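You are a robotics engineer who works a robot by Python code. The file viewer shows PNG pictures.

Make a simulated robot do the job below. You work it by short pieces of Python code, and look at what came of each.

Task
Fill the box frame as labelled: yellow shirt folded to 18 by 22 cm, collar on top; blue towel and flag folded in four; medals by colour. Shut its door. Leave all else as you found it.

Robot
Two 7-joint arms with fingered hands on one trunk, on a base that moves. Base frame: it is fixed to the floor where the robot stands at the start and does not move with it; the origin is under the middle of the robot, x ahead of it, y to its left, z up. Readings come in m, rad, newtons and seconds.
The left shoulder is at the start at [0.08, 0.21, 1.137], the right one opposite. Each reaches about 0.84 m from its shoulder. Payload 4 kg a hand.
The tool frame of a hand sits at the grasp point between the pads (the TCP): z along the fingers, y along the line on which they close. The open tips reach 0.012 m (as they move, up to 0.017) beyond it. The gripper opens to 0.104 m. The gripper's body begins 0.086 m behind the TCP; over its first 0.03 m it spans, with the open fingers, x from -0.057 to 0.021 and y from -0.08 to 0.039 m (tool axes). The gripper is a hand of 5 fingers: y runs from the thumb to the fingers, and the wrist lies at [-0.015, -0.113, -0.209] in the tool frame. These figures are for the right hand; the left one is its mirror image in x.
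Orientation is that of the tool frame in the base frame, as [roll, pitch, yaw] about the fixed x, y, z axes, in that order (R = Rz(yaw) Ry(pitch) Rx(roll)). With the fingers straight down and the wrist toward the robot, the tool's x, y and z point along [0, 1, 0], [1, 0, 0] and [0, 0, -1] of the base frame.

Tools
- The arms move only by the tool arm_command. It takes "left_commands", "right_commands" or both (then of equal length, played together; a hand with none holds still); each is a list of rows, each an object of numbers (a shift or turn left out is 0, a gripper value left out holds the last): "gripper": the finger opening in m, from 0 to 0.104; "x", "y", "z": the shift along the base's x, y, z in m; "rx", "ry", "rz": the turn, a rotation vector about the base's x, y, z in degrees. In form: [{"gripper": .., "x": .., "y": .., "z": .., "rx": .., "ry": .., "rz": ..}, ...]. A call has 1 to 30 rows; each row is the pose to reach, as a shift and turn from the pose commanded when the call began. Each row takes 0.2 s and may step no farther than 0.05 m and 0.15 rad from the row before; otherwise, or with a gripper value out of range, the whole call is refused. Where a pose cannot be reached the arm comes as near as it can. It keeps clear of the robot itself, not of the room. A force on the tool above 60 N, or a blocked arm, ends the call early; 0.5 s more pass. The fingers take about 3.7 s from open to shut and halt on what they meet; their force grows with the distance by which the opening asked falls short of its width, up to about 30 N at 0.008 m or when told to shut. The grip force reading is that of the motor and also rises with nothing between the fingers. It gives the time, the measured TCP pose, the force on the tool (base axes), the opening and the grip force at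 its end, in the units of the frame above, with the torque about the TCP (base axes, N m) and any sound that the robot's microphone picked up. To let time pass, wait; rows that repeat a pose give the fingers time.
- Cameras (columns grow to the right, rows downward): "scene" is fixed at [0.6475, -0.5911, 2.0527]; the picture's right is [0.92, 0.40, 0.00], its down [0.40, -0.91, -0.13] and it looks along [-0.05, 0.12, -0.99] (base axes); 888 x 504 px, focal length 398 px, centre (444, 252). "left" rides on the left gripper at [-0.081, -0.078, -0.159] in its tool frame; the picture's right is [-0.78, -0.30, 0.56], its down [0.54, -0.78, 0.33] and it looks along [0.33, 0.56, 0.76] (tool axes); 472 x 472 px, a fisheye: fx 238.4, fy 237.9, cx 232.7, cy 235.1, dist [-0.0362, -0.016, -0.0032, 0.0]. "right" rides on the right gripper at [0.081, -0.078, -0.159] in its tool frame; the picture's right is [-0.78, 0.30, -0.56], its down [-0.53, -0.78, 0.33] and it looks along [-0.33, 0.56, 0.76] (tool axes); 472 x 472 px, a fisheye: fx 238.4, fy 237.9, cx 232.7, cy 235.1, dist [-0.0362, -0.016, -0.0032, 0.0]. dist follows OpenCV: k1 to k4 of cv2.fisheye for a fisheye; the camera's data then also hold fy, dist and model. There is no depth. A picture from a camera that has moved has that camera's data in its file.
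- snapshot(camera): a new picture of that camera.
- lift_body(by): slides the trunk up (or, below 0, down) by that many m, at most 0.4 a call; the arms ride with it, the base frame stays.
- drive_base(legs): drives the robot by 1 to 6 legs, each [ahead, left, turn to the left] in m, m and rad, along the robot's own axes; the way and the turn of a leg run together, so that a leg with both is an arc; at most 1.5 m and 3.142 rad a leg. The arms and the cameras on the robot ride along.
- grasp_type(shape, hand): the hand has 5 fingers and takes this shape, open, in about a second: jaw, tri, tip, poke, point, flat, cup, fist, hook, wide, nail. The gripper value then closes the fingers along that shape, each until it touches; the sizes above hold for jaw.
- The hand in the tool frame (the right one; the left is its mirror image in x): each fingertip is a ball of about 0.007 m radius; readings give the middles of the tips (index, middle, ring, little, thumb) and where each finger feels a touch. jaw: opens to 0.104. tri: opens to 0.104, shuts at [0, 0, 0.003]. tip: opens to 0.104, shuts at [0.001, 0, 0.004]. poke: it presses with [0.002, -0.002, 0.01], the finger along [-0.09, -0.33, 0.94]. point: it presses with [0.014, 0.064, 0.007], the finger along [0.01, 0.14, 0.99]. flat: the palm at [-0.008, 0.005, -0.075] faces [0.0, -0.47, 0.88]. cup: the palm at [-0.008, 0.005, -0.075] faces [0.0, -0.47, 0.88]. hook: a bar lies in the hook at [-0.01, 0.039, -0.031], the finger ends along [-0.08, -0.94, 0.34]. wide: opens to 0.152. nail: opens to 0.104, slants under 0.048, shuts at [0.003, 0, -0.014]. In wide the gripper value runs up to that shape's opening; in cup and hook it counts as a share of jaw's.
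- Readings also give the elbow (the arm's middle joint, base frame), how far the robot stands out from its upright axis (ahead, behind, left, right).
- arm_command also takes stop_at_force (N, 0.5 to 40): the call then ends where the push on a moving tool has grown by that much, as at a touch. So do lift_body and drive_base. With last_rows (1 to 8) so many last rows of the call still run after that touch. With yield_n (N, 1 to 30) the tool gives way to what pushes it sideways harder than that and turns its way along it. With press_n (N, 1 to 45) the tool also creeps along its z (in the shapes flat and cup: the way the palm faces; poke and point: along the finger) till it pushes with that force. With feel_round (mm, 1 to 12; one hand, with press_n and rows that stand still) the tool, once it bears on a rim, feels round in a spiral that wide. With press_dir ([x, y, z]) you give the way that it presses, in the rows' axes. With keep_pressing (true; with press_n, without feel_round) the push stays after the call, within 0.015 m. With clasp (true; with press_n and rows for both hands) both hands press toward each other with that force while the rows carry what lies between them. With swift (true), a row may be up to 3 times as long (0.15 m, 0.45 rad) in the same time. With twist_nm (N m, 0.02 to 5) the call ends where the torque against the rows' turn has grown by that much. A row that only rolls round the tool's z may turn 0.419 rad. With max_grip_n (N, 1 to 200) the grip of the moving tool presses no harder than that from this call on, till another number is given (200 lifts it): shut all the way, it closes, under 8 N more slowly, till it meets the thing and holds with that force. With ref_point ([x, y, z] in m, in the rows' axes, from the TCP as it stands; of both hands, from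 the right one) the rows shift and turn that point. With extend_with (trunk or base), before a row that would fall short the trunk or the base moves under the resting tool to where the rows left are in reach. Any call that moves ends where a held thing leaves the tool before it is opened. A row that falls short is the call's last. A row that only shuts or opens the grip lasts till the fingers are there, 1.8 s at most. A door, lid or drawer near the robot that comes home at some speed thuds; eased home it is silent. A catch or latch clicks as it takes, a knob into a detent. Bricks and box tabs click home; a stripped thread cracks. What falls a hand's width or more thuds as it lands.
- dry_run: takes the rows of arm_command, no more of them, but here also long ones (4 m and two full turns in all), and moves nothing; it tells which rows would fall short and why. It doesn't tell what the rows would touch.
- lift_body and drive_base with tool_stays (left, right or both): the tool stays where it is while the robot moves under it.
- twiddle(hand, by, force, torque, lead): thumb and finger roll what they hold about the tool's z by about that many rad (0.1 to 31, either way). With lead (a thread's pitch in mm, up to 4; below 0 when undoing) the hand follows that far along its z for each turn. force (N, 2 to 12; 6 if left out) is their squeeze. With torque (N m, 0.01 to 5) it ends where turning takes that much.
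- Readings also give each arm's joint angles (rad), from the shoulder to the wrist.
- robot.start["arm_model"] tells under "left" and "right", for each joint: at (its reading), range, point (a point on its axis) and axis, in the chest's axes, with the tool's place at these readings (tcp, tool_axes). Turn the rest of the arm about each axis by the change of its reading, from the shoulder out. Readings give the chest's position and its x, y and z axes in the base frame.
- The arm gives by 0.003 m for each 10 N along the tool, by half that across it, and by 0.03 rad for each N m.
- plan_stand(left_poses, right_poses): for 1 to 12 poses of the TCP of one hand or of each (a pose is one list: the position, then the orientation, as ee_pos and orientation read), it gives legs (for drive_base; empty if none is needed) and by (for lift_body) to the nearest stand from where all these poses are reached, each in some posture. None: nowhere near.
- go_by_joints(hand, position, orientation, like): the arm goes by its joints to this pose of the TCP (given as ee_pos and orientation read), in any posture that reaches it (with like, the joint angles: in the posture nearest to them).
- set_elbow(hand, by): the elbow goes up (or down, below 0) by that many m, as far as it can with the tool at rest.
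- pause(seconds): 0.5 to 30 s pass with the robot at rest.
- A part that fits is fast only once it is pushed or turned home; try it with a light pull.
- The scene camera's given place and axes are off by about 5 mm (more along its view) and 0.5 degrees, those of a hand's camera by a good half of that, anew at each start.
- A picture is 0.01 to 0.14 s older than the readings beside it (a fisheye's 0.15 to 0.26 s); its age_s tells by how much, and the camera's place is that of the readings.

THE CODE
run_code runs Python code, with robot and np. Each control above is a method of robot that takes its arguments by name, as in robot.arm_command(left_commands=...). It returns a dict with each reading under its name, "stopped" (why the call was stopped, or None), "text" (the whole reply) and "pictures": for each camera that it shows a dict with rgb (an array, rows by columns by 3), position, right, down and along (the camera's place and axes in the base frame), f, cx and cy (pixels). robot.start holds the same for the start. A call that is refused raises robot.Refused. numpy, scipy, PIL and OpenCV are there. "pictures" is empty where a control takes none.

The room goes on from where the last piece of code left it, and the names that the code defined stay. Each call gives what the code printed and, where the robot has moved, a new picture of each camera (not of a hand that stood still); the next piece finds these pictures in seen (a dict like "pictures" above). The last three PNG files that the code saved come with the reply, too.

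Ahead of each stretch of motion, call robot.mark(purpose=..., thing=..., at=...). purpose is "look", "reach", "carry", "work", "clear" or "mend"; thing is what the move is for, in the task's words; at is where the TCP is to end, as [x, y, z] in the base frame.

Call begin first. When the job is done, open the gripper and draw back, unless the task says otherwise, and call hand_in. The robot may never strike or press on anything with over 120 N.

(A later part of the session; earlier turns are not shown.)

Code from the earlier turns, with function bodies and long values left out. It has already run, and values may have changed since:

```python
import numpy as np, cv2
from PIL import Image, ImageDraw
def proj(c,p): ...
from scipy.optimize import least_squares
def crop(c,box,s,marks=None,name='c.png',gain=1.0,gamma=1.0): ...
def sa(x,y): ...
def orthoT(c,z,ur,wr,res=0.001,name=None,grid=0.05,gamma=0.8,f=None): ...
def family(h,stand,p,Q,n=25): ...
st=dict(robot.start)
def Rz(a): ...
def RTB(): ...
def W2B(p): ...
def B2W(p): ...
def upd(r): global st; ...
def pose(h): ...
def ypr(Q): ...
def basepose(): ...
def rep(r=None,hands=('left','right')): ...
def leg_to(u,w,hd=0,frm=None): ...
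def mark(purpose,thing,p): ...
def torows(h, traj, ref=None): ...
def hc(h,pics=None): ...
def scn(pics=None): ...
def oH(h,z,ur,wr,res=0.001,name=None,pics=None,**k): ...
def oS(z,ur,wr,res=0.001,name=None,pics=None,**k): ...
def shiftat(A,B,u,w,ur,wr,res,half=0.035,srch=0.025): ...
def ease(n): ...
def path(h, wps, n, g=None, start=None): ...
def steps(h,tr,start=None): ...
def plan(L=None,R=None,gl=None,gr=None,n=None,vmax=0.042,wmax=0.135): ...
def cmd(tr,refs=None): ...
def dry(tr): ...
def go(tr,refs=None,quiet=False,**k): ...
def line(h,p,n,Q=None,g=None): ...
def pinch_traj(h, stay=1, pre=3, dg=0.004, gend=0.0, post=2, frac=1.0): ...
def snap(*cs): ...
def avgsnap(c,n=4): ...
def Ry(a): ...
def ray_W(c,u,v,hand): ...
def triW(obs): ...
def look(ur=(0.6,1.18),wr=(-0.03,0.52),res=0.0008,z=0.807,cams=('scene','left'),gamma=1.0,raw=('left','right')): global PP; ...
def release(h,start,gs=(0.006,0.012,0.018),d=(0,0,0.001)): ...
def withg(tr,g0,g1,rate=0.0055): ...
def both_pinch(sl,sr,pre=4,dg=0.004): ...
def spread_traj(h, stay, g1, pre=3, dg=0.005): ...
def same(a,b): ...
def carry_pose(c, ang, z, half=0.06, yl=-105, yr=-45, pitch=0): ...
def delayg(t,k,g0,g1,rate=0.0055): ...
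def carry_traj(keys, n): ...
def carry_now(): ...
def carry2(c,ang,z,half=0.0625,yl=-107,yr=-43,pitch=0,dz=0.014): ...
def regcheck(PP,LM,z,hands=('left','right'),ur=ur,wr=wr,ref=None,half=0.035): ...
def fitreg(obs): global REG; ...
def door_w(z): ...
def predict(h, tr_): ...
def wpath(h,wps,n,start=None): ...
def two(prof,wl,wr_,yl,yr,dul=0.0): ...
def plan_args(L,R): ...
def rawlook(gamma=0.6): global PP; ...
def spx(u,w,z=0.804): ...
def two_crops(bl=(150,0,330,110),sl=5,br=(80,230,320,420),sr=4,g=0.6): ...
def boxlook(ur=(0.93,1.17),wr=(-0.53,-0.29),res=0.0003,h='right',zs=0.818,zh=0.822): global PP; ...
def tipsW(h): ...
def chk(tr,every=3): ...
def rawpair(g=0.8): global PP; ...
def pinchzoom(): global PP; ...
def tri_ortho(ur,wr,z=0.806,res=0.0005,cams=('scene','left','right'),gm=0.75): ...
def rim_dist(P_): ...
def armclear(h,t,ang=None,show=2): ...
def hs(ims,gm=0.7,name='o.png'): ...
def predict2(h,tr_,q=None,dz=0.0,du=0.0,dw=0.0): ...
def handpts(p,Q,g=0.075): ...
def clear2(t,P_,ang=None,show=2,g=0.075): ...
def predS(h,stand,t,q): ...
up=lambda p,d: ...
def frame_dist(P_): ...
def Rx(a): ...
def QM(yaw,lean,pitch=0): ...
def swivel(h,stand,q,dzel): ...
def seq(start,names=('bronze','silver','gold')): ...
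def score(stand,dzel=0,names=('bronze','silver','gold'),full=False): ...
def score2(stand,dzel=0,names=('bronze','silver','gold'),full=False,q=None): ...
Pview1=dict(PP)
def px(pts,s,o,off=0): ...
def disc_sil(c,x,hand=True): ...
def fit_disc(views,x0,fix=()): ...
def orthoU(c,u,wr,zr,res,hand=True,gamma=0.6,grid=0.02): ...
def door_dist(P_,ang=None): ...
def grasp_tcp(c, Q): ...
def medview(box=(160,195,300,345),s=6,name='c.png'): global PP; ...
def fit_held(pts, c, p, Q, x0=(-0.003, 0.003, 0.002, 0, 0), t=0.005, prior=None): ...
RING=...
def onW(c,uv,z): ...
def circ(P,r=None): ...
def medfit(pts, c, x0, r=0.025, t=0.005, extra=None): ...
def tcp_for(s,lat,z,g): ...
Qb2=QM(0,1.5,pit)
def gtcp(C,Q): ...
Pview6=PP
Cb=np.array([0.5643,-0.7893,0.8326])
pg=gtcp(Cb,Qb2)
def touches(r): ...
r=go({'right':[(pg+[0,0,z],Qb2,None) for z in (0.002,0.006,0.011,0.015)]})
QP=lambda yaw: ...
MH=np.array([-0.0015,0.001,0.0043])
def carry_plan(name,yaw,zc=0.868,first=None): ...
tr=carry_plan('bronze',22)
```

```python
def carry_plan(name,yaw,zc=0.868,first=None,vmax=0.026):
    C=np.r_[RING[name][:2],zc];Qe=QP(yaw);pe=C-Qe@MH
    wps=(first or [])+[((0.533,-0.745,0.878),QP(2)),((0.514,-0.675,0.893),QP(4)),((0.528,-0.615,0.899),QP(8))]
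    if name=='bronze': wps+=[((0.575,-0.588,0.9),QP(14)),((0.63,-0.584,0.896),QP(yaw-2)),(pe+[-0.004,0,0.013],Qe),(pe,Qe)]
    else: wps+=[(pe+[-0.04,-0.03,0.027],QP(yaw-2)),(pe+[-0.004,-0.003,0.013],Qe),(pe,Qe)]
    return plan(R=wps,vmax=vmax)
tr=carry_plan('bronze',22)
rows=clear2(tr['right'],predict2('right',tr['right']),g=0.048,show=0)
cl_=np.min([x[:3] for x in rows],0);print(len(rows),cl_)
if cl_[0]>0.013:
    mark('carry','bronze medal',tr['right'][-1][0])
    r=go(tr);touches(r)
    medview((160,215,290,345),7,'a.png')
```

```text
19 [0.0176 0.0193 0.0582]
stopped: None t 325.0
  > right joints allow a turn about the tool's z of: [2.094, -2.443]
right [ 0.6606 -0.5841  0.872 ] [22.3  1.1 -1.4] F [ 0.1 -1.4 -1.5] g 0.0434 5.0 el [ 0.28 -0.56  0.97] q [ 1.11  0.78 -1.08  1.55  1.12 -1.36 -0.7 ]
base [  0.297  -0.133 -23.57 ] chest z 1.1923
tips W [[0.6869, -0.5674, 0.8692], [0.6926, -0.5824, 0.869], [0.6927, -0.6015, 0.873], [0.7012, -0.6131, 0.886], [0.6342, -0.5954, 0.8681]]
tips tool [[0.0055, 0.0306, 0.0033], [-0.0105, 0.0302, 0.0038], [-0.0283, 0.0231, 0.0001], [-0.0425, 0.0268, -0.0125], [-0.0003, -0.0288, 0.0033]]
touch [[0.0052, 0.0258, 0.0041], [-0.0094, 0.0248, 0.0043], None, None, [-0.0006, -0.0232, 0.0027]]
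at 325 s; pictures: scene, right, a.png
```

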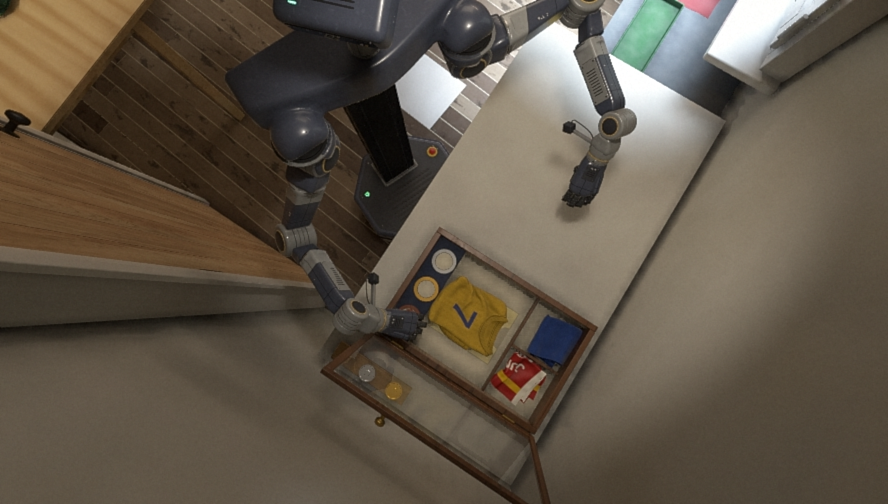

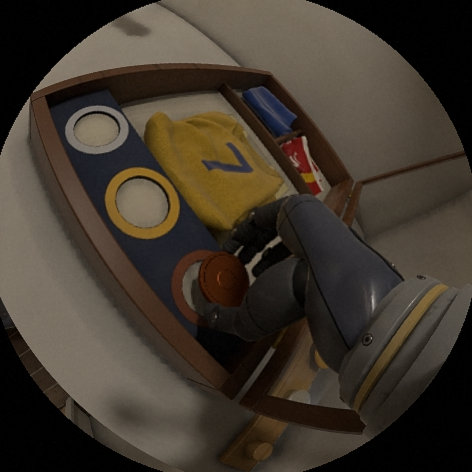

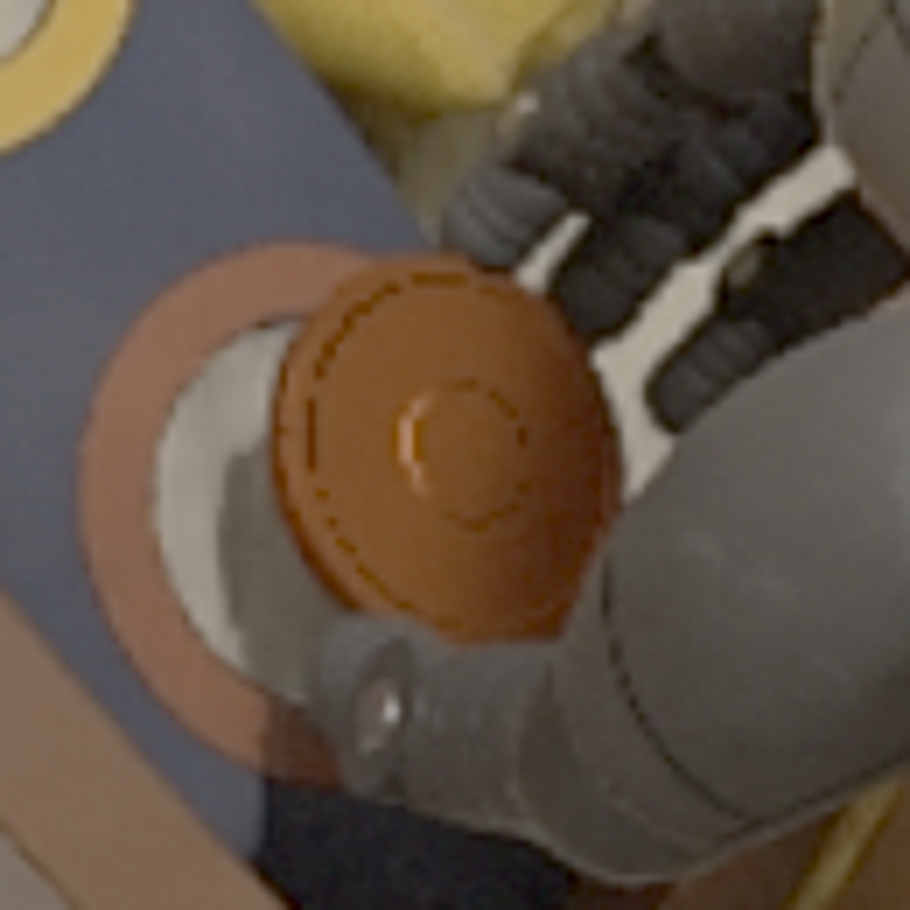

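```python
PP={'right':avgsnap('right',12)};Pview7=PP;c7=hc('right',PP);p,Q=pose('right')
ro=px([(290,242),(200,268),(130,335),(88,420),(77,500),(95,610),(150,700),(220,758),(300,783)],7,(160,215))
ri=px([(290,316),(230,338),(180,390),(155,460),(155,530),(180,605),(230,665),(290,702)],7,(160,215))
def circ2(P,x0):
    P=np.array(P)[:,:2];s=least_squares(lambda x:np.hypot(*(P-x[:2]).T)-x[2],list(x0[:2])+[0.03]);return np.round(s.x,4),round(float(np.std(s.fun)),4)
def ringedge(c,C0,z,rr):
    # strongest colour edge along rays from the guessed middle, on the plane z
    out=[];img=c['rgb'].astype(np.float32)
    for a in np.linspace(0,2*np.pi,48,endpoint=False):
        rs=np.arange(rr[0],rr[1],0.0002);P_=np.c_[C0[0]+rs*np.cos(a),C0[1]+rs*np.sin(a),np.full(len(rs),z)]
        uv=proj(c,W2B(P_)).astype(np.float32);v=cv2.remap(img,uv[None,:,0],uv[None,:,1],cv2.INTER_LINEAR)[0]
        g=np.linalg.norm(v[4:]-v[:-4],axis=1);i=np.argmax(g);out.append(uv[i+2])
    return np.array(out)
for z in (0.841,0.843,0.845,0.847):
    print(z,'bronze outer',circ2([onW(c7,q,z) for q in ro],RING['bronze']),'inner',circ2([onW(c7,q,z) for q in ri],RING['bronze']))
c1=hc('right',Pview1)
for nm in ('gold','silver'):
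  for cc,cn in ((c7,'now'),(c1,'view1')):
    if nm=='silver' and cn=='view1': pass
    e=ringedge(cc,RING[nm],0.843,(0.033,0.044))
    for z in (0.841,0.843,0.845,0.847): print(nm,cn,z,circ2([onW(cc,q,z) for q in e],RING[nm]))
pm=px([(430,254),(360,268),(305,315),(276,390),(275,470),(300,550),(345,605),(480,645),(530,642),(618,500),(620,450),(600,375),(560,318),(510,278)],7,(160,215))
for r_ in (0.025,0.0248):
    C,n,e=medfit(pm,c7,(0.662,-0.586,0.868,0,0),r_,0.004);print(np.round(C,4),np.round(n,3),round(e,2),'tool',np.round(Q.T@(C-p),4))
T_=np.array(r['right_touch'][0:2]+[r['right_touch'][4]]);print('touch circle',circ2(p+T_@Q.T,(0.662,-0.586)))
crop(PP['right'],(50,80,260,340),4,np.vstack([ringedge(c7,RING[n_],0.843,(0.033,0.044)) for n_ in ('gold','silver')]),'a.png',gamma=0.55)
```

```text
0.841 bronze outer (array([ 0.66  , -0.5859,  0.0372]), 0.0004) inner (array([ 0.6603, -0.5855,  0.0269]), 0.0001)
0.843 bronze outer (array([ 0.6589, -0.5854,  0.0368]), 0.0004) inner (array([ 0.6591, -0.585 ,  0.0266]), 0.0001)
0.845 bronze outer (array([ 0.6578, -0.5848,  0.0364]), 0.0004) inner (array([ 0.658 , -0.5845,  0.0263]), 0.0001)
0.847 bronze outer (array([ 0.6567, -0.5843,  0.036 ]), 0.0004) inner (array([ 0.6569, -0.5839,  0.0261]), 0.0001)
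gold now 0.841 (array([ 0.6612, -0.4854,  0.037 ]), 0.0003)
gold now 0.843 (array([ 0.6601, -0.4859,  0.0366]), 0.0003)
gold now 0.845 (array([ 0.6589, -0.4865,  0.0362]), 0.0003)
gold now 0.847 (array([ 0.6578, -0.487 ,  0.0358]), 0.0003)
gold view1 0.841 (array([ 0.6629, -0.4872,  0.0371]), 0.0004)
gold view1 0.843 (array([ 0.6624, -0.4865,  0.0369]), 0.0004)
gold view1 0.845 (array([ 0.6619, -0.4858,  0.0367]), 0.0004)
gold view1 0.847 (array([ 0.6614, -0.4851,  0.0364]), 0.0004)
silver now 0.841 (array([ 0.662 , -0.3848,  0.0371]), 0.0013)
silver now 0.843 (array([ 0.6609, -0.3864,  0.0367]), 0.0013)
silver now 0.845 (array([ 0.6598, -0.3881,  0.0363]), 0.0012)
silver now 0.847 (array([ 0.6586, -0.3897,  0.0359]), 0.0012)
silver view1 0.841 (array([ 0.6637, -0.3866,  0.0371]), 0.0003)
silver view1 0.843 (array([ 0.6632, -0.3865,  0.0369]), 0.0003)
silver view1 0.845 (array([ 0.6627, -0.3864,  0.0366]), 0.0003)
silver view1 0.847 (array([ 0.6622, -0.3864,  0.0364]), 0.0003)
[ 0.6664 -0.5852  0.8626] [ 0.017 -0.013  1.   ] 1.15 tool [-0.003   0.0048  0.0096]
[ 0.6655 -0.5848  0.8639] [ 0.017 -0.014  1.   ] 1.15 tool [-0.0023  0.0041  0.0082]
touch circle (array([ 0.6624, -0.584 ,  0.0248]), 0.0)
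at 325 s; pictures: a.png
```

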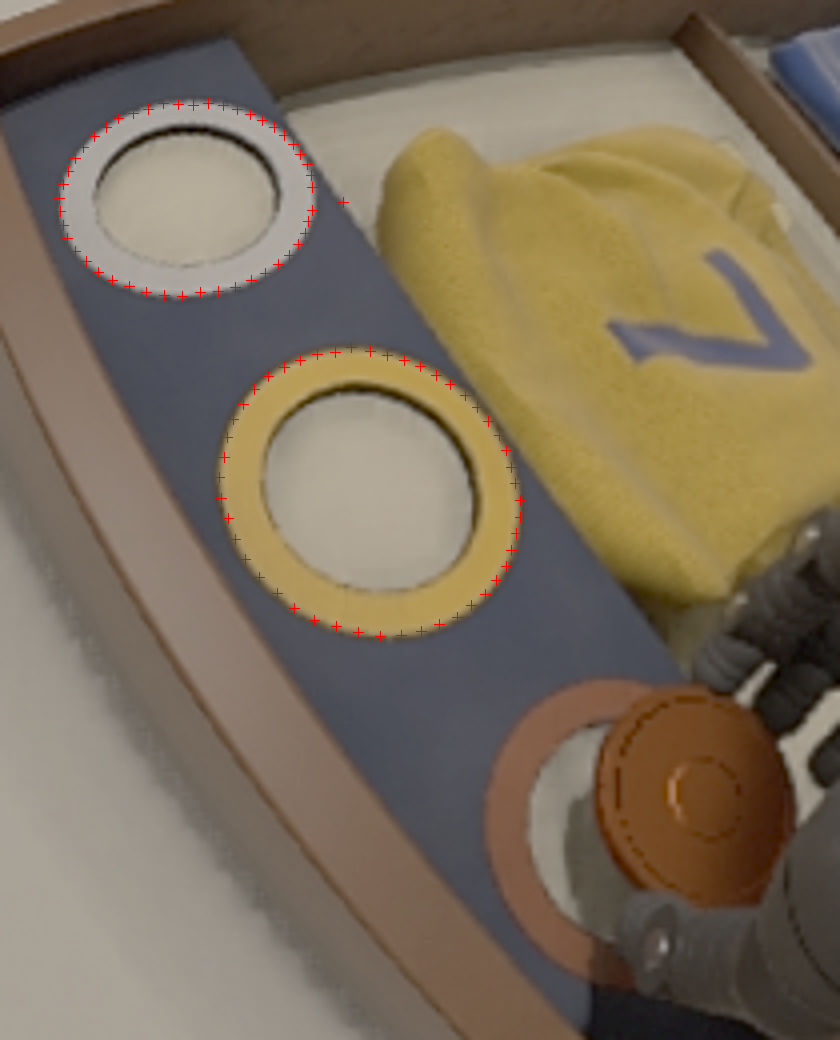

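```python
RING={'bronze':np.array([0.6595,-0.5852,0.8425]),'gold':np.array([0.6606,-0.4858,0.8425]),'silver':np.array([0.6614,-0.386,0.8425])}
p,Q=pose('right');Qe=QP(22)
d=np.array([0.6595-0.6627,-0.5852+0.584,0])
pe=p+d+[0,0,-0.018]
mark('carry','bronze medal',pe)
r=go({'right':[(p+d*a+[0,0,-z],Qe,None) for a,z in ((0.4,0.003),(0.8,0.008),(1,0.013),(1,0.0165),(1,0.018))]},stop_at_force=6);touches(r)
PP={'right':avgsnap('right',10)};crop(PP['right'],(172,228,282,338),8,None,'a.png',gamma=0.5,gain=1.1)
```

```text
stopped: stopped in row 5 (right hand): the force on the tool changed by as much as was asked; the commanded pose now lies on the row's line, as far along as the tool got t 326.6
  > right joints allow a turn about the tool's z of: [2.269, -2.443]
  > stopped in row 5 (right hand): the force on the tool changed by as much as was asked; the commanded pose now lies on the row's line, as far along as the tool got
right [ 0.657  -0.5858  0.8563] [21.8  1.5 -1.3] F [ 0.  -0.7 -0.6] g 0.0442 3.6 el [ 0.28 -0.55  0.96] q [ 1.13  0.74 -1.09  1.54  1.1  -1.34 -0.74]
base [  0.297  -0.133 -23.57 ] chest z 1.1922
tips W [[0.6836, -0.569, 0.8528], [0.689, -0.5844, 0.8535], [0.6889, -0.6035, 0.8575], [0.6972, -0.6152, 0.8705], [0.6296, -0.5975, 0.8528]]
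tips tool [[0.0058, 0.0309, 0.0042], [-0.0105, 0.0302, 0.0038], [-0.0283, 0.0231, 0.0001], [-0.0425, 0.0268, -0.0125], [-0.0006, -0.0298, 0.0027]]
touch [[0.0049, 0.0246, 0.0044], [-0.0093, 0.0251, 0.0044], None, None, [-0.0004, -0.0242, 0.0027]]
at 327 s; pictures: scene, right, a.png
```

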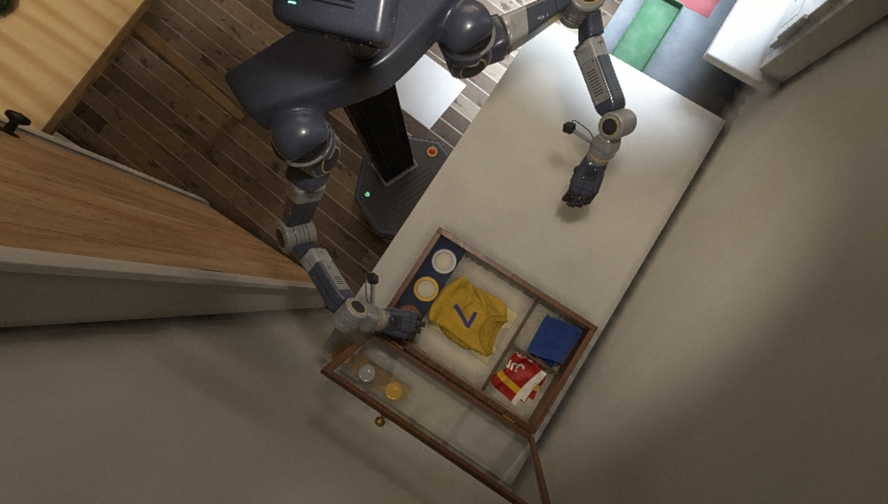

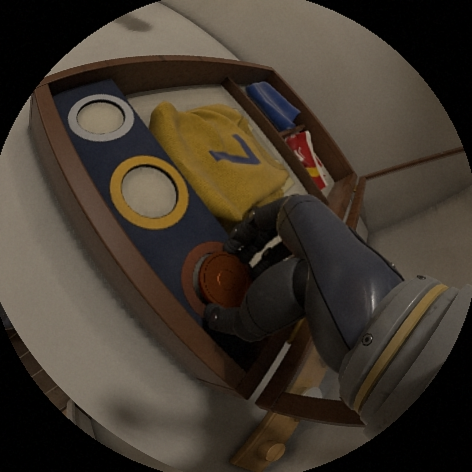

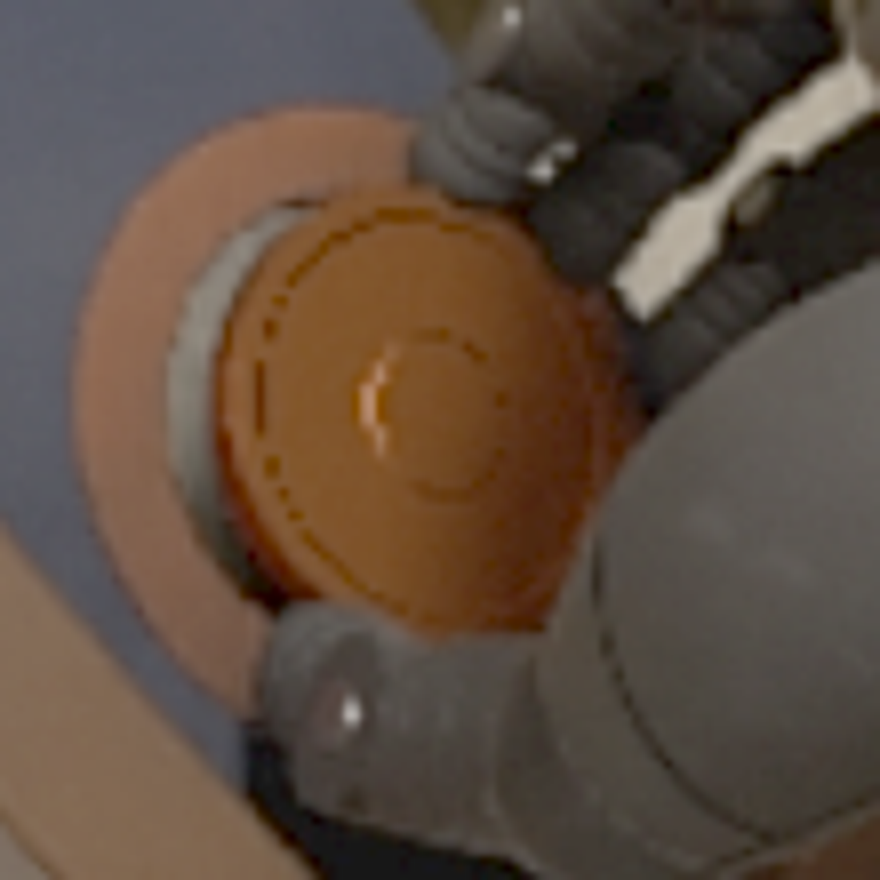

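```python
Pview8=PP;c8=hc('right',PP);p,Q=pose('right')
ro8=px([(400,116),(320,102),(230,118),(150,175),(95,260),(72,360),(78,470),(115,575),(175,660),(240,718)],8,(172,228))
ri8=px([(300,198),(245,215),(195,270),(168,350),(167,440),(190,520),(235,585)],8,(172,228))
for z in (0.8425,0.844,0.8455,0.847):
    print(z,'outer',circ2([onW(c8,q,z) for q in ro8],RING['bronze']),'inner',circ2([onW(c8,q,z) for q in ri8],RING['bronze']))
    for nm in ('gold','silver'):
        e=ringedge(c8,RING[nm],0.843,(0.033,0.041));print('    ',nm,circ2([onW(c8,q,z) for q in e],RING[nm]))
T_=np.array(r['right_touch'][0:2]+[r['right_touch'][4]]);print('touch circle',circ2(p+T_@Q.T,(0.662,-0.586)),(p+T_@Q.T)[:,2])
pm8=px([(400,184),(330,200),(265,245),(225,315),(213,400),(222,480),(252,550),(290,598),(450,640),(510,635),(642,420),(632,350),(595,285),(540,235)],8,(172,228))
for zz in (0.8515,0.8525):
    C,n,e=medfit(pm8,c8,(0.662,-0.586,0.85,0,0),0.025,0.004,extra=lambda C,R_:[(C[2]-zz)/0.0002]);print(np.round(C,4),np.round(n,3),round(e,2))
print(B2W(c8['position']))
```

```text
0.8425 outer (array([ 0.6605, -0.5859,  0.0373]), 0.0001) inner (array([ 0.6603, -0.5851,  0.0263]), 0.0002)
     gold (array([ 0.6615, -0.4856,  0.0371]), 0.0003)
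     silver (array([ 0.6622, -0.3846,  0.0372]), 0.0003)
0.844 outer (array([ 0.6595, -0.5855,  0.037 ]), 0.0001) inner (array([ 0.6594, -0.5847,  0.0261]), 0.0002)
     gold (array([ 0.6606, -0.4861,  0.0368]), 0.0003)
     silver (array([ 0.6613, -0.386 ,  0.0368]), 0.0003)
0.8455 outer (array([ 0.6586, -0.5851,  0.0366]), 0.0001) inner (array([ 0.6584, -0.5843,  0.0259]), 0.0002)
     gold (array([ 0.6596, -0.4866,  0.0364]), 0.0003)
     silver (array([ 0.6603, -0.3873,  0.0365]), 0.0003)
0.847 outer (array([ 0.6576, -0.5846,  0.0363]), 0.0001) inner (array([ 0.6574, -0.5839,  0.0256]), 0.0002)
     gold (array([ 0.6586, -0.487 ,  0.0361]), 0.0003)
     silver (array([ 0.6593, -0.3887,  0.0362]), 0.0003)
touch circle (array([ 0.6589, -0.5884,  0.0251]), 0.0) [0.8524 0.8528 0.853 ]
[ 0.6607 -0.5867  0.8514] [-0.103  0.039  0.994] 1.62
[ 0.6601 -0.5865  0.8523] [-0.09   0.035  0.995] 1.76
[ 0.5504 -0.5385  1.0132]
at 327 s; pictures: none, as the robot has not moved
```

```python
RING={'bronze':np.array([0.6595,-0.5854,0.844]),'gold':np.array([0.6606,-0.4861,0.844]),'silver':np.array([0.6613,-0.386,0.844])}
p,Q=pose('right');p0_=p+[0.0004,0.0006,-0.0005]
mark('clear','bronze medal',p0_+[0,0,0.032])
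r=go({'right':[(p0_,Qe,0.049),(p0_,Qe,0.054),(p0_,Qe,0.054),(p0_+[0.001,0,0.006],Qe,0.054),(p0_+[0.001,0,0.018],Qe,0.054),(p0_+[-0.002,0,0.032],Qe,0.056)]});touches(r)
PP={'right':avgsnap('right',8)};crop(PP['right'],(150,220,280,350),7,None,'a.png',gamma=0.5,gain=1.1)
print([l for l in r['text'].split('\n') if 'sound' in l or 'hear' in l])
```

```text
stopped: None t 328.8
  > right joints allow a turn about the tool's z of: [2.094, -2.618]
right [ 0.6557 -0.585   0.8881] [22.3  1.6 -1.8] F [ 0.3 -0.4 -1.2] g 0.0554 0.1 el [ 0.28 -0.56  0.97] q [ 1.12  0.78 -1.05  1.58  1.13 -1.4  -0.68]
base [  0.297  -0.133 -23.57 ] chest z 1.1923
tips W [[0.6858, -0.566, 0.8849], [0.6927, -0.5824, 0.8854], [0.6995, -0.5965, 0.8902], [0.7073, -0.6104, 0.9029], [0.6213, -0.5985, 0.8842]]
tips tool [[0.0063, 0.035, 0.004], [-0.0115, 0.0351, 0.004], [-0.0273, 0.0362, -0.0002], [-0.0435, 0.0385, -0.0124], [0.0007, -0.037, 0.0029]]
touch None
[]
at 329 s; pictures: scene, right, a.png
```

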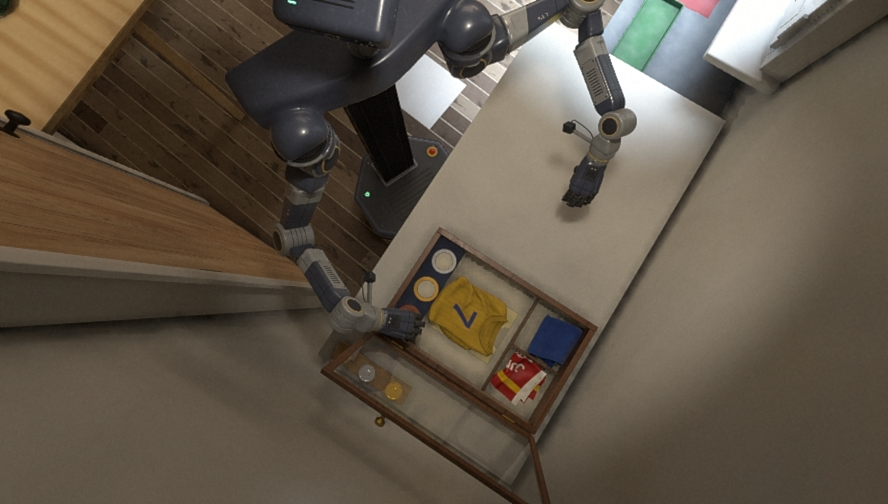

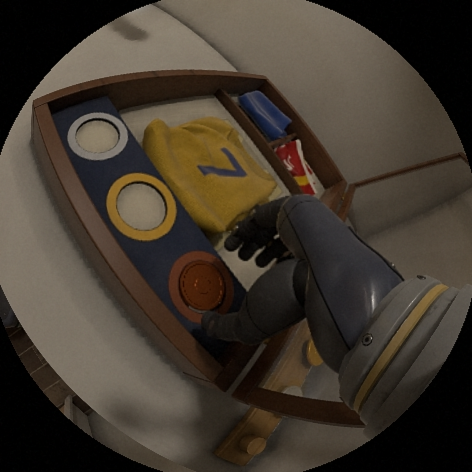

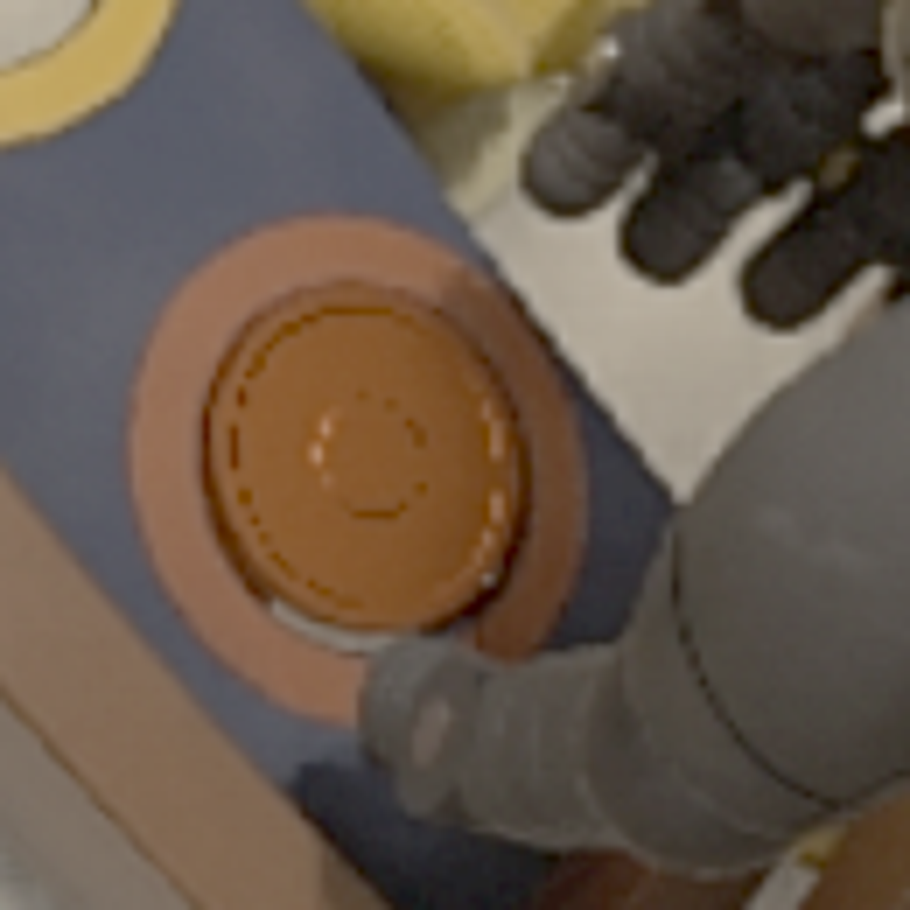

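```python
PP={'right':avgsnap('right',16)};Pview9=PP;c9=hc('right',PP)
def ringview(c,C,z=0.844,h=0.045,res=0.0001,gm=0.5):
    us=np.arange(C[0]+h,C[0]-h,-res);ws=np.arange(C[1]+h,C[1]-h,-res);U,Wd=np.meshgrid(us,ws,indexing='ij')
    uv=proj(c,W2B(np.stack([U,Wd,np.full_like(U,z)],-1))).astype(np.float32)
    a=cv2.remap(c['rgb'],uv[...,0],uv[...,1],cv2.INTER_CUBIC);return Image.fromarray((255*(a/255.)**gm).astype(np.uint8))
ringview(c9,RING['bronze']).save('a.png')
```

```text
at 329 s; pictures: a.png
```

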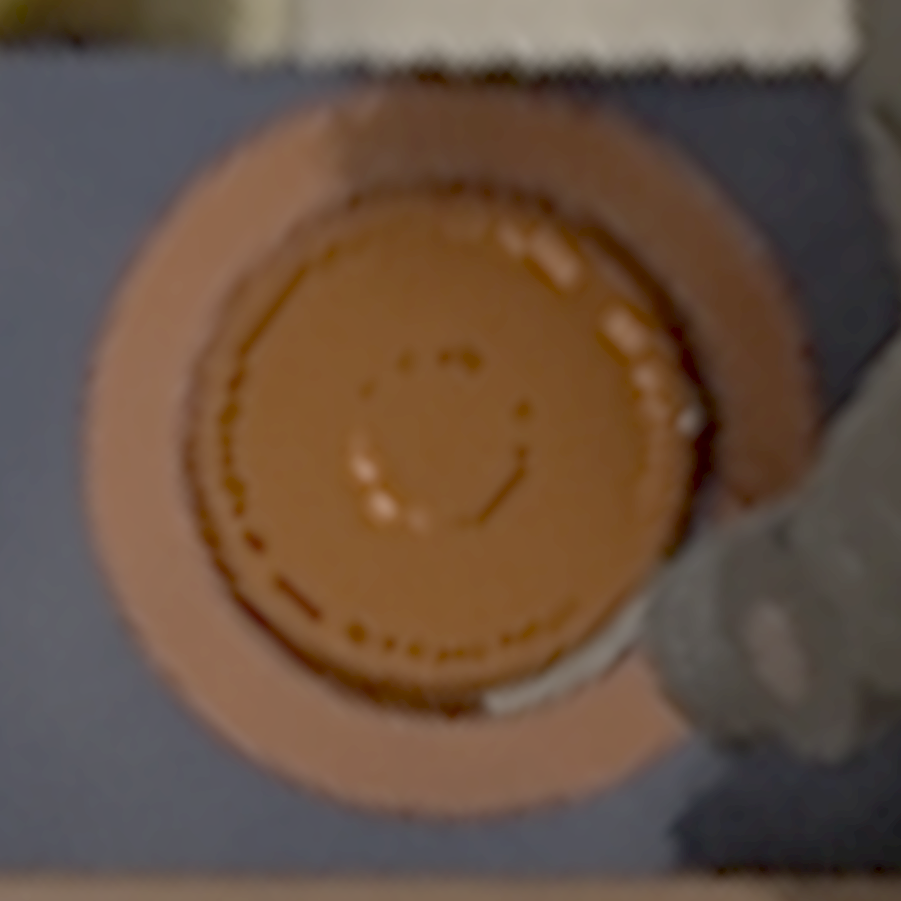

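```python
c6=hc('right',Pview6)
crop(Pview6['right'],(215,135,295,235),10,None,'a.png',gamma=0.5,gain=1.2)
def evalpose(C,Qx,g=0.06,q=None):
    t=[(gtcp(C,Qx),Qx,None)];pr=predict2('right',t*3,q=np.array([1.28,0.87,-0.91,1.11,1.17,-1.26,-0.95]) if q is None else q)
    x=clear2(t,pr[-1:],g=g,show=0)[0];return 'door %.3f wall %.3f frame %.3f'%x[:3],x[4].round(2),x[5].round(2),round(x[6],4)
for u_ in (0.455,0.5,0.55,0.635,0.648):
    for yl in ((0,1.5),(5,4),(8,6),(10,7),(15,11)):
        print(u_,yl,*evalpose((u_,-0.7895,0.8326),QM(*yl,1.5)))
for yl in ((15,8),(20,12),(25,15),(30,19),(35,23)): print(0.744,yl,*evalpose((0.744,-0.7895,0.8326),QM(*yl,1.5)))
```

```text
0.455 (0, 1.5) door 0.124 wall 0.013 frame 0.007 [ 0.2  -0.54  0.98] [ 1.56  0.8  -0.91  1.21  1.2  -1.42 -1.12] 0.0
0.455 (5, 4) door 0.120 wall 0.013 frame 0.006 [ 0.2  -0.54  0.98] [ 1.56  0.81 -0.92  1.21  1.22 -1.43 -1.22] 0.0
0.455 (8, 6) door 0.119 wall 0.014 frame 0.006 [ 0.2  -0.54  0.98] [ 1.56  0.81 -0.92  1.21  1.23 -1.43 -1.28] 0.0
0.455 (10, 7) door 0.118 wall 0.014 frame 0.005 [ 0.19 -0.54  0.98] [ 1.56  0.81 -0.92  1.21  1.24 -1.43 -1.32] 0.0
0.455 (15, 11) door 0.116 wall 0.018 frame 0.007 [ 0.19 -0.54  0.97] [ 1.58  0.8  -0.93  1.23  1.25 -1.43 -1.43] 0.0
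0.5 (0, 1.5) door 0.099 wall 0.013 frame 0.034 [ 0.22 -0.55  0.98] [ 1.44  0.82 -0.91  1.18  1.19 -1.35 -1.05] 0.0001
0.5 (5, 4) door 0.094 wall 0.013 frame 0.034 [ 0.22 -0.55  0.98] [ 1.44  0.83 -0.92  1.17  1.21 -1.36 -1.14] 0.0001
0.5 (8, 6) door 0.091 wall 0.014 frame 0.034 [ 0.22 -0.55  0.98] [ 1.45  0.83 -0.92  1.18  1.22 -1.36 -1.2 ] 0.0001
0.5 (10, 7) door 0.090 wall 0.014 frame 0.033 [ 0.22 -0.55  0.98] [ 1.45  0.83 -0.93  1.18  1.23 -1.37 -1.24] 0.0001
0.5 (15, 11) door 0.086 wall 0.018 frame 0.032 [ 0.21 -0.55  0.98] [ 1.47  0.82 -0.94  1.2   1.24 -1.36 -1.35] 0.0002
0.55 (0, 1.5) door 0.076 wall 0.013 frame 0.060 [ 0.24 -0.57  0.99] [ 1.31  0.86 -0.91  1.11  1.18 -1.28 -0.98] 0.0
0.55 (5, 4) door 0.072 wall 0.013 frame 0.059 [ 0.24 -0.57  0.99] [ 1.31  0.87 -0.92  1.11  1.2  -1.29 -1.08] 0.0
0.55 (8, 6) door 0.069 wall 0.014 frame 0.059 [ 0.24 -0.57  0.99] [ 1.32  0.86 -0.92  1.11  1.21 -1.29 -1.14] 0.0
0.55 (10, 7) door 0.068 wall 0.014 frame 0.059 [ 0.24 -0.57  0.99] [ 1.32  0.87 -0.92  1.11  1.22 -1.29 -1.18] 0.0
0.55 (15, 11) door 0.063 wall 0.018 frame 0.058 [ 0.24 -0.57  0.99] [ 1.33  0.85 -0.93  1.13  1.23 -1.29 -1.29] 0.0
0.635 (0, 1.5) door 0.021 wall 0.013 frame 0.088 [ 0.3  -0.59  1.01] [ 1.07  0.95 -0.89  0.92  1.18 -1.16 -0.9 ] 0.0002
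0.635 (5, 4) door 0.029 wall 0.013 frame 0.087 [ 0.3  -0.59  1.01] [ 1.06  0.96 -0.9   0.92  1.21 -1.17 -1.  ] 0.0002
0.635 (8, 6) door 0.034 wall 0.014 frame 0.087 [ 0.3  -0.59  1.01] [ 1.07  0.96 -0.91  0.92  1.21 -1.17 -1.06] 0.0002
0.635 (10, 7) door 0.037 wall 0.014 frame 0.086 [ 0.3  -0.59  1.01] [ 1.07  0.96 -0.91  0.92  1.23 -1.17 -1.1 ] 0.0
0.635 (15, 11) door 0.047 wall 0.018 frame 0.086 [ 0.29 -0.59  1.01] [ 1.09  0.95 -0.92  0.95  1.23 -1.17 -1.21] 0.0002
0.648 (0, 1.5) door 0.008 wall 0.013 frame 0.090 [ 0.31 -0.6   1.01] [ 1.03  0.97 -0.89  0.88  1.19 -1.14 -0.89] 0.0
0.648 (5, 4) door 0.016 wall 0.013 frame 0.089 [ 0.31 -0.6   1.02] [ 1.02  0.98 -0.9   0.88  1.21 -1.15 -1.  ] 0.0
0.648 (8, 6) door 0.021 wall 0.014 frame 0.089 [ 0.31 -0.6   1.01] [ 1.03  0.98 -0.9   0.88  1.22 -1.15 -1.06] 0.0
0.648 (10, 7) door 0.024 wall 0.014 frame 0.088 [ 0.31 -0.6   1.02] [ 1.03  0.98 -0.9   0.88  1.23 -1.15 -1.1 ] 0.0
0.648 (15, 11) door 0.034 wall 0.018 frame 0.089 [ 0.3  -0.59  1.01] [ 1.04  0.96 -0.91  0.91  1.24 -1.15 -1.2 ] 0.0
0.744 (15, 8) door -0.008 wall 0.007 frame 0.144 [ 0.4  -0.6   1.06] [ 0.68  1.17 -0.83  0.39  1.35 -1.05 -1.3 ] 0.0
0.744 (20, 12) door -0.006 wall 0.011 frame 0.138 [ 0.4  -0.6   1.06] [ 0.7   1.15 -0.85  0.44  1.36 -1.05 -1.39] 0.0
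0.744 (25, 15) door -0.002 wall 0.010 frame 0.136 [ 0.4  -0.6   1.06] [ 0.71  1.14 -0.85  0.45  1.39 -1.06 -1.5 ] 0.0
0.744 (30, 19) door 0.003 wall 0.012 frame 0.131 [ 0.39 -0.6   1.05] [ 0.73  1.12 -0.86  0.49  1.41 -1.06 -1.61] 0.0
0.744 (35, 23) door 0.010 wall 0.012 frame 0.127 [ 0.38 -0.6   1.05] [ 0.75  1.1  -0.85  0.52  1.43 -1.06 -1.73] 0.0
at 329 s; pictures: a.png
```

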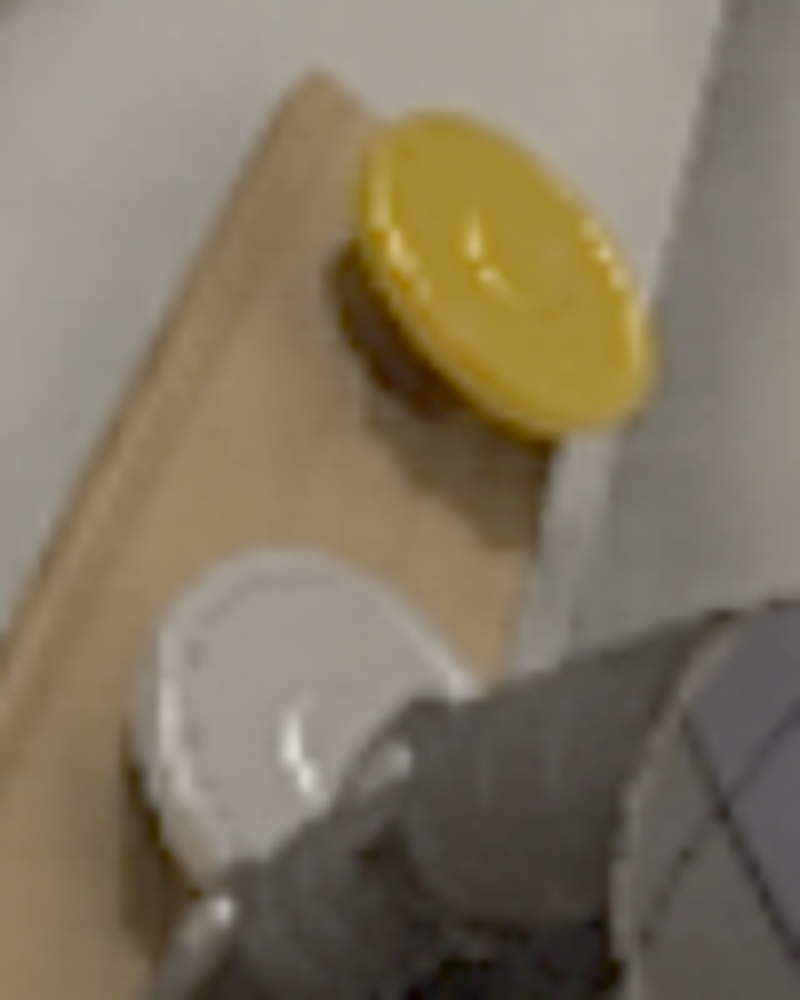

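```python
ps=px([(280,546),(215,565),(165,610),(135,680),(135,750),(155,825),(195,885),(345,562),(410,610),(460,670)],10,(215,135))
pgd=px([(440,112),(390,125),(362,175),(358,240),(390,310),(440,375),(500,425),(560,440),(620,425),(655,370),(645,300),(610,235),(555,170),(495,128)],10,(215,135))
flat=lambda z:(lambda C,R_:np.r_[R_[:2,2]/0.003,(C[2]-z)/0.0003])
for nm,pt_,u_ in (('silver',ps,0.648),('gold',pgd,0.744)):
    C,n,e=medfit(pt_,c6,(u_,-0.789,0.833,0,0),0.025,0.004,extra=flat(0.8322));print(nm,np.round(C,4),round(e,2))
    C,n,e=medfit(pt_,c6,(u_,-0.789,0.833,0,0),0.025,0.004,extra=lambda C,R_:R_[:2,2]/0.003);print('  free z',np.round(C,4),round(e,2))
Cs=np.array([0.6465,-0.7895,0.8323]);Qs=QM(7,5,1.5)
def back_plan(pe,Qe,g,start=(),vmax=0.04):
    wps=list(start)+[((0.575,-0.586,0.905),QM(14,2,1.5)),((0.522,-0.612,0.9),QM(8,2,1.5)),((0.508,-0.675,0.893),QM(5,3,1.5)),((0.525,-0.75,0.882),Qe),((0.575,-0.784,0.872),Qe),(pe,Qe)]
    return plan(R=wps,gr=g,vmax=vmax)
pe=gtcp(Cs,Qs)+[-0.004,0,0.022]
tr=back_plan(pe,Qs,0.06,start=[((0.63,-0.584,0.9),QP(20))])
chk(tr);rows=clear2(tr['right'],predict2('right',tr['right']),g=0.06,show=1)
```

```text
silver [ 0.6458 -0.7895  0.8322] 0.88
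  free z [ 0.6461 -0.7896  0.8318] 0.91
gold [ 0.7402 -0.7901  0.8323] 1.13
  free z [ 0.7383 -0.7894  0.8336] 1.11
every row is in reach
right 15 elbow z min 0.939 elbow w -0.601 -0.489 end [ 0.3  -0.6   1.02] wrist end [ 0.52 -0.8   1.06] err 0.0000
door 0.040 wall 0.177 frame 0.117 [ 0.64 -0.58  0.9 ] el [ 0.27 -0.56  0.97] [ 1.16  0.78 -1.05  1.63  1.12 -1.42 -0.66] 0.0000
door 0.042 wall 0.180 frame 0.123 [ 0.62 -0.58  0.9 ] el [ 0.26 -0.55  0.97] [ 1.22  0.75 -1.06  1.7   1.11 -1.46 -0.64] 0.0000
door 0.050 wall 0.185 frame 0.136 [ 0.6  -0.58  0.9 ] el [ 0.24 -0.54  0.96] [ 1.32  0.7  -1.07  1.78  1.09 -1.5  -0.62] 0.0000
door 0.050 wall 0.190 frame 0.148 [ 0.57 -0.59  0.9 ] el [ 0.23 -0.52  0.95] [ 1.43  0.65 -1.09  1.86  1.06 -1.54 -0.62] 0.0000
door 0.038 wall 0.185 frame 0.141 [ 0.54 -0.6   0.9 ] el [ 0.21 -0.5   0.94] [ 1.56  0.6  -1.09  1.91  1.06 -1.58 -0.67] 0.0000
door 0.025 wall 0.170 frame 0.126 [ 0.52 -0.62  0.9 ] el [ 0.2  -0.49  0.94] [ 1.63  0.59 -1.07  1.88  1.06 -1.59 -0.72] 0.0000
door 0.023 wall 0.139 frame 0.101 [ 0.51 -0.66  0.9 ] el [ 0.2  -0.5   0.95] [ 1.62  0.64 -1.03  1.78  1.1  -1.56 -0.77] 0.0000
door 0.024 wall 0.105 frame 0.079 [ 0.51 -0.69  0.89] el [ 0.2  -0.52  0.96] [ 1.57  0.71 -0.99  1.65  1.13 -1.51 -0.84] 0.0000
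door 0.029 wall 0.070 frame 0.061 [ 0.52 -0.73  0.89] el [ 0.21 -0.54  0.97] [ 1.5   0.79 -0.96  1.48  1.17 -1.46 -0.92] 0.0000
door 0.045 wall 0.043 frame 0.055 [ 0.53 -0.76  0.88] el [ 0.22 -0.56  0.99] [ 1.42  0.85 -0.94  1.34  1.2  -1.41 -0.98] 0.0000
door 0.052 wall 0.023 frame 0.059 [ 0.56 -0.78  0.88] el [ 0.24 -0.58  1.  ] [ 1.32  0.91 -0.92  1.2   1.21 -1.35 -1.01] 0.0000
door 0.055 wall 0.016 frame 0.069 [ 0.58 -0.78  0.87] el [ 0.26 -0.59  1.01] [ 1.23  0.94 -0.91  1.11  1.22 -1.3  -1.01] 0.0000
door 0.058 wall 0.014 frame 0.075 [ 0.61 -0.79  0.87] el [ 0.28 -0.59  1.01] [ 1.16  0.97 -0.91  1.04  1.22 -1.26 -1.  ] 0.0000
door 0.040 wall 0.013 frame 0.079 [ 0.63 -0.79  0.86] el [ 0.29 -0.6   1.02] [ 1.1   0.98 -0.91  0.98  1.22 -1.22 -1.  ] 0.0000
door 0.024 wall 0.013 frame 0.082 [ 0.64 -0.79  0.86] el [ 0.3  -0.6   1.02] [ 1.05  1.   -0.9   0.93  1.22 -1.2  -1.  ] 0.0000
door 0.024 wall 0.013 frame 0.082 [ 0.64 -0.79  0.86] el [ 0.3  -0.6   1.02] [ 1.05  1.   -0.9   0.93  1.22 -1.2  -1.  ] 0.0000
at 329 s; pictures: scene
```

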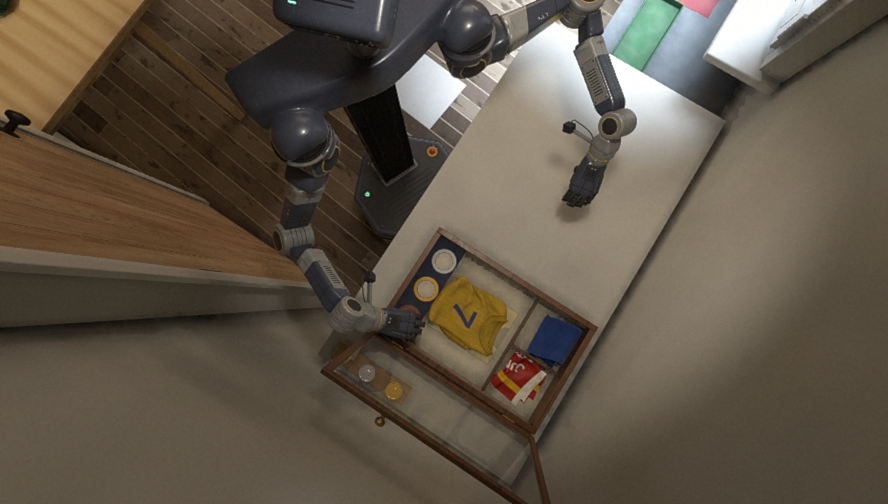

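```python
Cs=np.array([0.6459,-0.7895,0.8321])
pe=gtcp(Cs,Qs)+[-0.003,0,0.018]
tr=back_plan(pe,Qs,0.06,start=[((0.63,-0.584,0.9),QP(20))],vmax=0.036)
mark('reach','silver medal',gtcp(Cs,Qs))
r=go(tr)
PP={'right':avgsnap('right',10)};cc=hc('right',PP)
def rimmarks(c,C,dz=0.002): a=np.arange(0,6.28,0.3);return proj(c,W2B(np.array(C)+np.c_[0.025*np.cos(a),0.025*np.sin(a),np.full(len(a),dz)]))
crop(PP['right'],(170,228,260,328),10,rimmarks(cc,Cs),'a.png',gamma=0.55,gain=1.1)
```

```text
stopped: None t 332.7
  > right joints allow a turn about the tool's z of: [2.967, -0.698]
right [ 0.6426 -0.7882  0.8527] [ 6.9  1.4 -4.7] F [ 0.5 -1.3 -0.4] g 0.0585 0.1 el [ 0.3  -0.6   1.02] q [ 1.05  0.99 -0.89  0.94  1.21 -1.2  -1.  ]
base [  0.297  -0.133 -23.57 ] chest z 1.1922
at 333 s; pictures: scene, right, a.png
```

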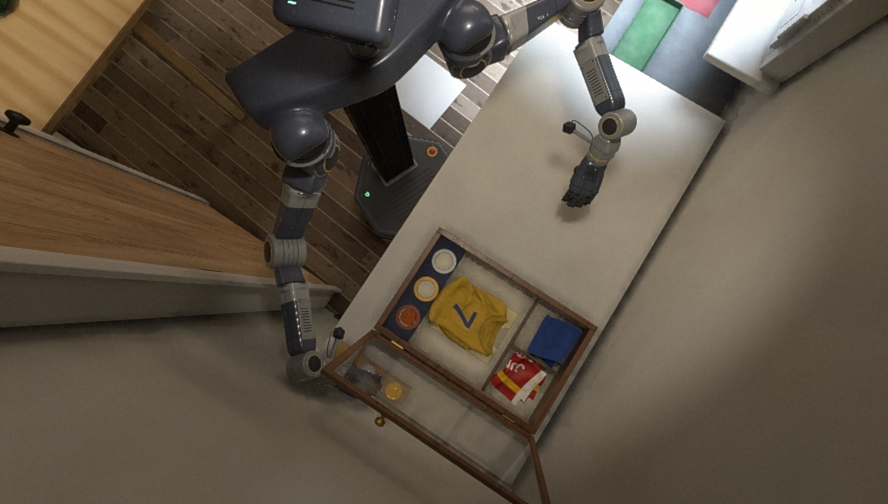

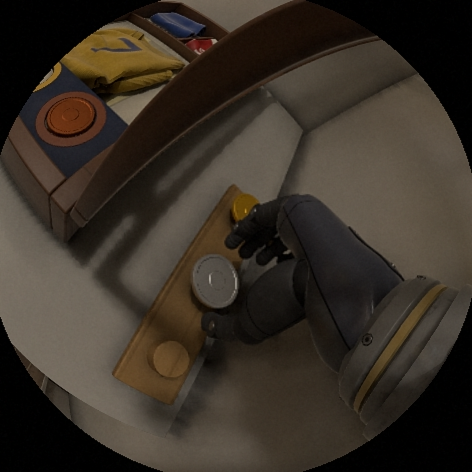

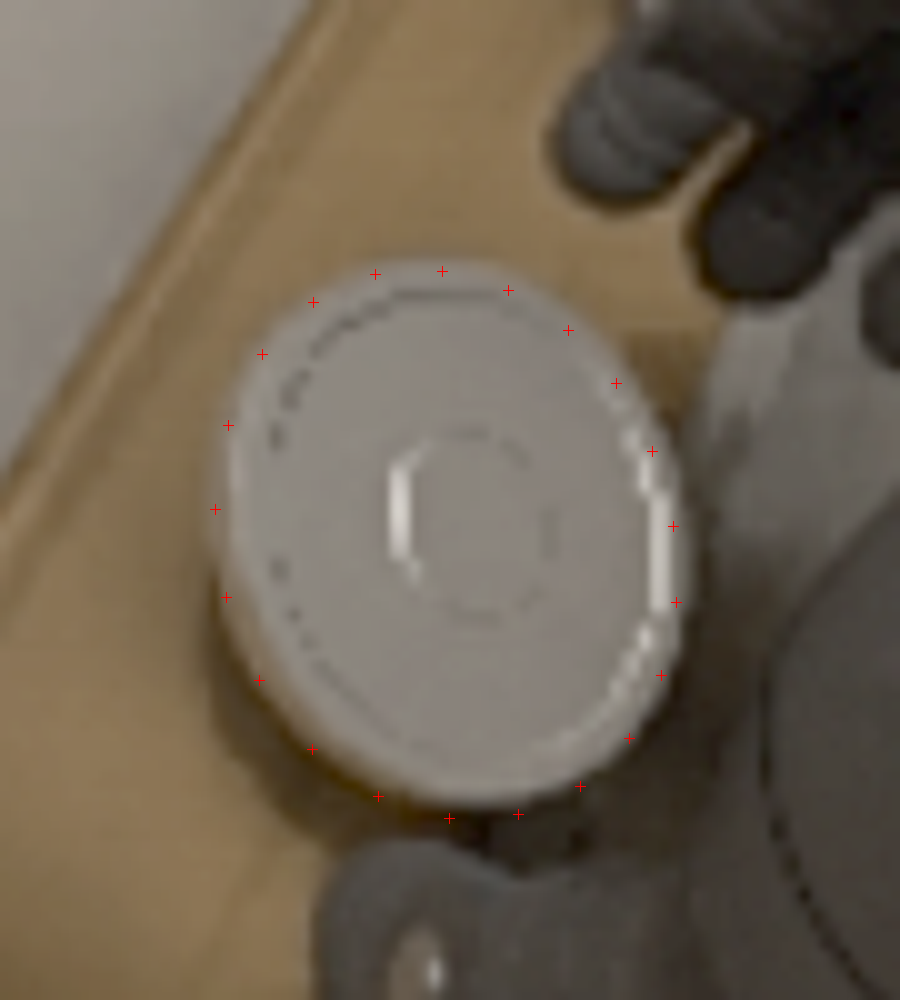

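```python
pv=px([(430,256),(350,275),(285,315),(240,375),(214,460),(208,550),(228,640),(275,722),(340,775),(410,802),(480,810),(560,797),(630,750),(675,675),(690,580),(682,490),(650,405),(590,325),(510,272)],10,(170,228))
C,n,e=medfit(pv,cc,(0.646,-0.789,0.833,0,0),0.025,0.004,extra=lambda C,R_:R_[:2,2]/0.003);print('free z',np.round(C,4),round(e,2))
C,n,e=medfit(pv,cc,(0.646,-0.789,0.833,0,0),0.025,0.004,extra=flat(0.8323));print(np.round(C,4),round(e,2))
assert np.linalg.norm(C-Cs)<0.004
Cs=np.array([C[0],C[1],0.8323]);pg=gtcp(Cs,Qs);p,Q=pose('right')
mark('reach','silver medal',pg)
d=pg-p
r=go({'right':[(p+d*np.array([a,a,b]),Qs,None) for a,b in ((0.6,0.2),(1,0.55),(1,0.85),(1,1))]+[(pg,Qs,g) for g in (0.055,0.051,0.046,0.042,0.042,0.042)]},max_grip_n=6)
touches(r)
medview((180,228,270,328),9,'a.png')
```

```text
free z [ 0.6466 -0.7893  0.8341] 0.78
[ 0.6472 -0.7899  0.8328] 1.01
stopped: None t 335.3
  > right joints allow a turn about the tool's z of: [2.967, -0.698]
right [ 0.6459 -0.7882  0.8363] [ 6.9  1.6 -5.2] F [ 0.5  0.5 -0.1] g 0.0447 6.2 el [ 0.3  -0.6   1.01] q [ 1.04  0.96 -0.89  0.91  1.2  -1.16 -1.03]
base [  0.297  -0.133 -23.57 ] chest z 1.1922
tips W [[0.6761, -0.7788, 0.8327], [0.6768, -0.7959, 0.8339], [0.6742, -0.813, 0.839], [0.677, -0.8267, 0.853], [0.6169, -0.7919, 0.8332]]
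tips tool [[0.0061, 0.031, 0.0039], [-0.011, 0.0297, 0.0042], [-0.0281, 0.0252, 0.0005], [-0.0432, 0.0267, -0.0121], [0.0, -0.0293, 0.0023]]
touch [[0.0054, 0.0255, 0.0039], [-0.0092, 0.0248, 0.0033], None, None, [0.0008, -0.023, 0.0027]]
at 335 s; pictures: scene, right, a.png
```

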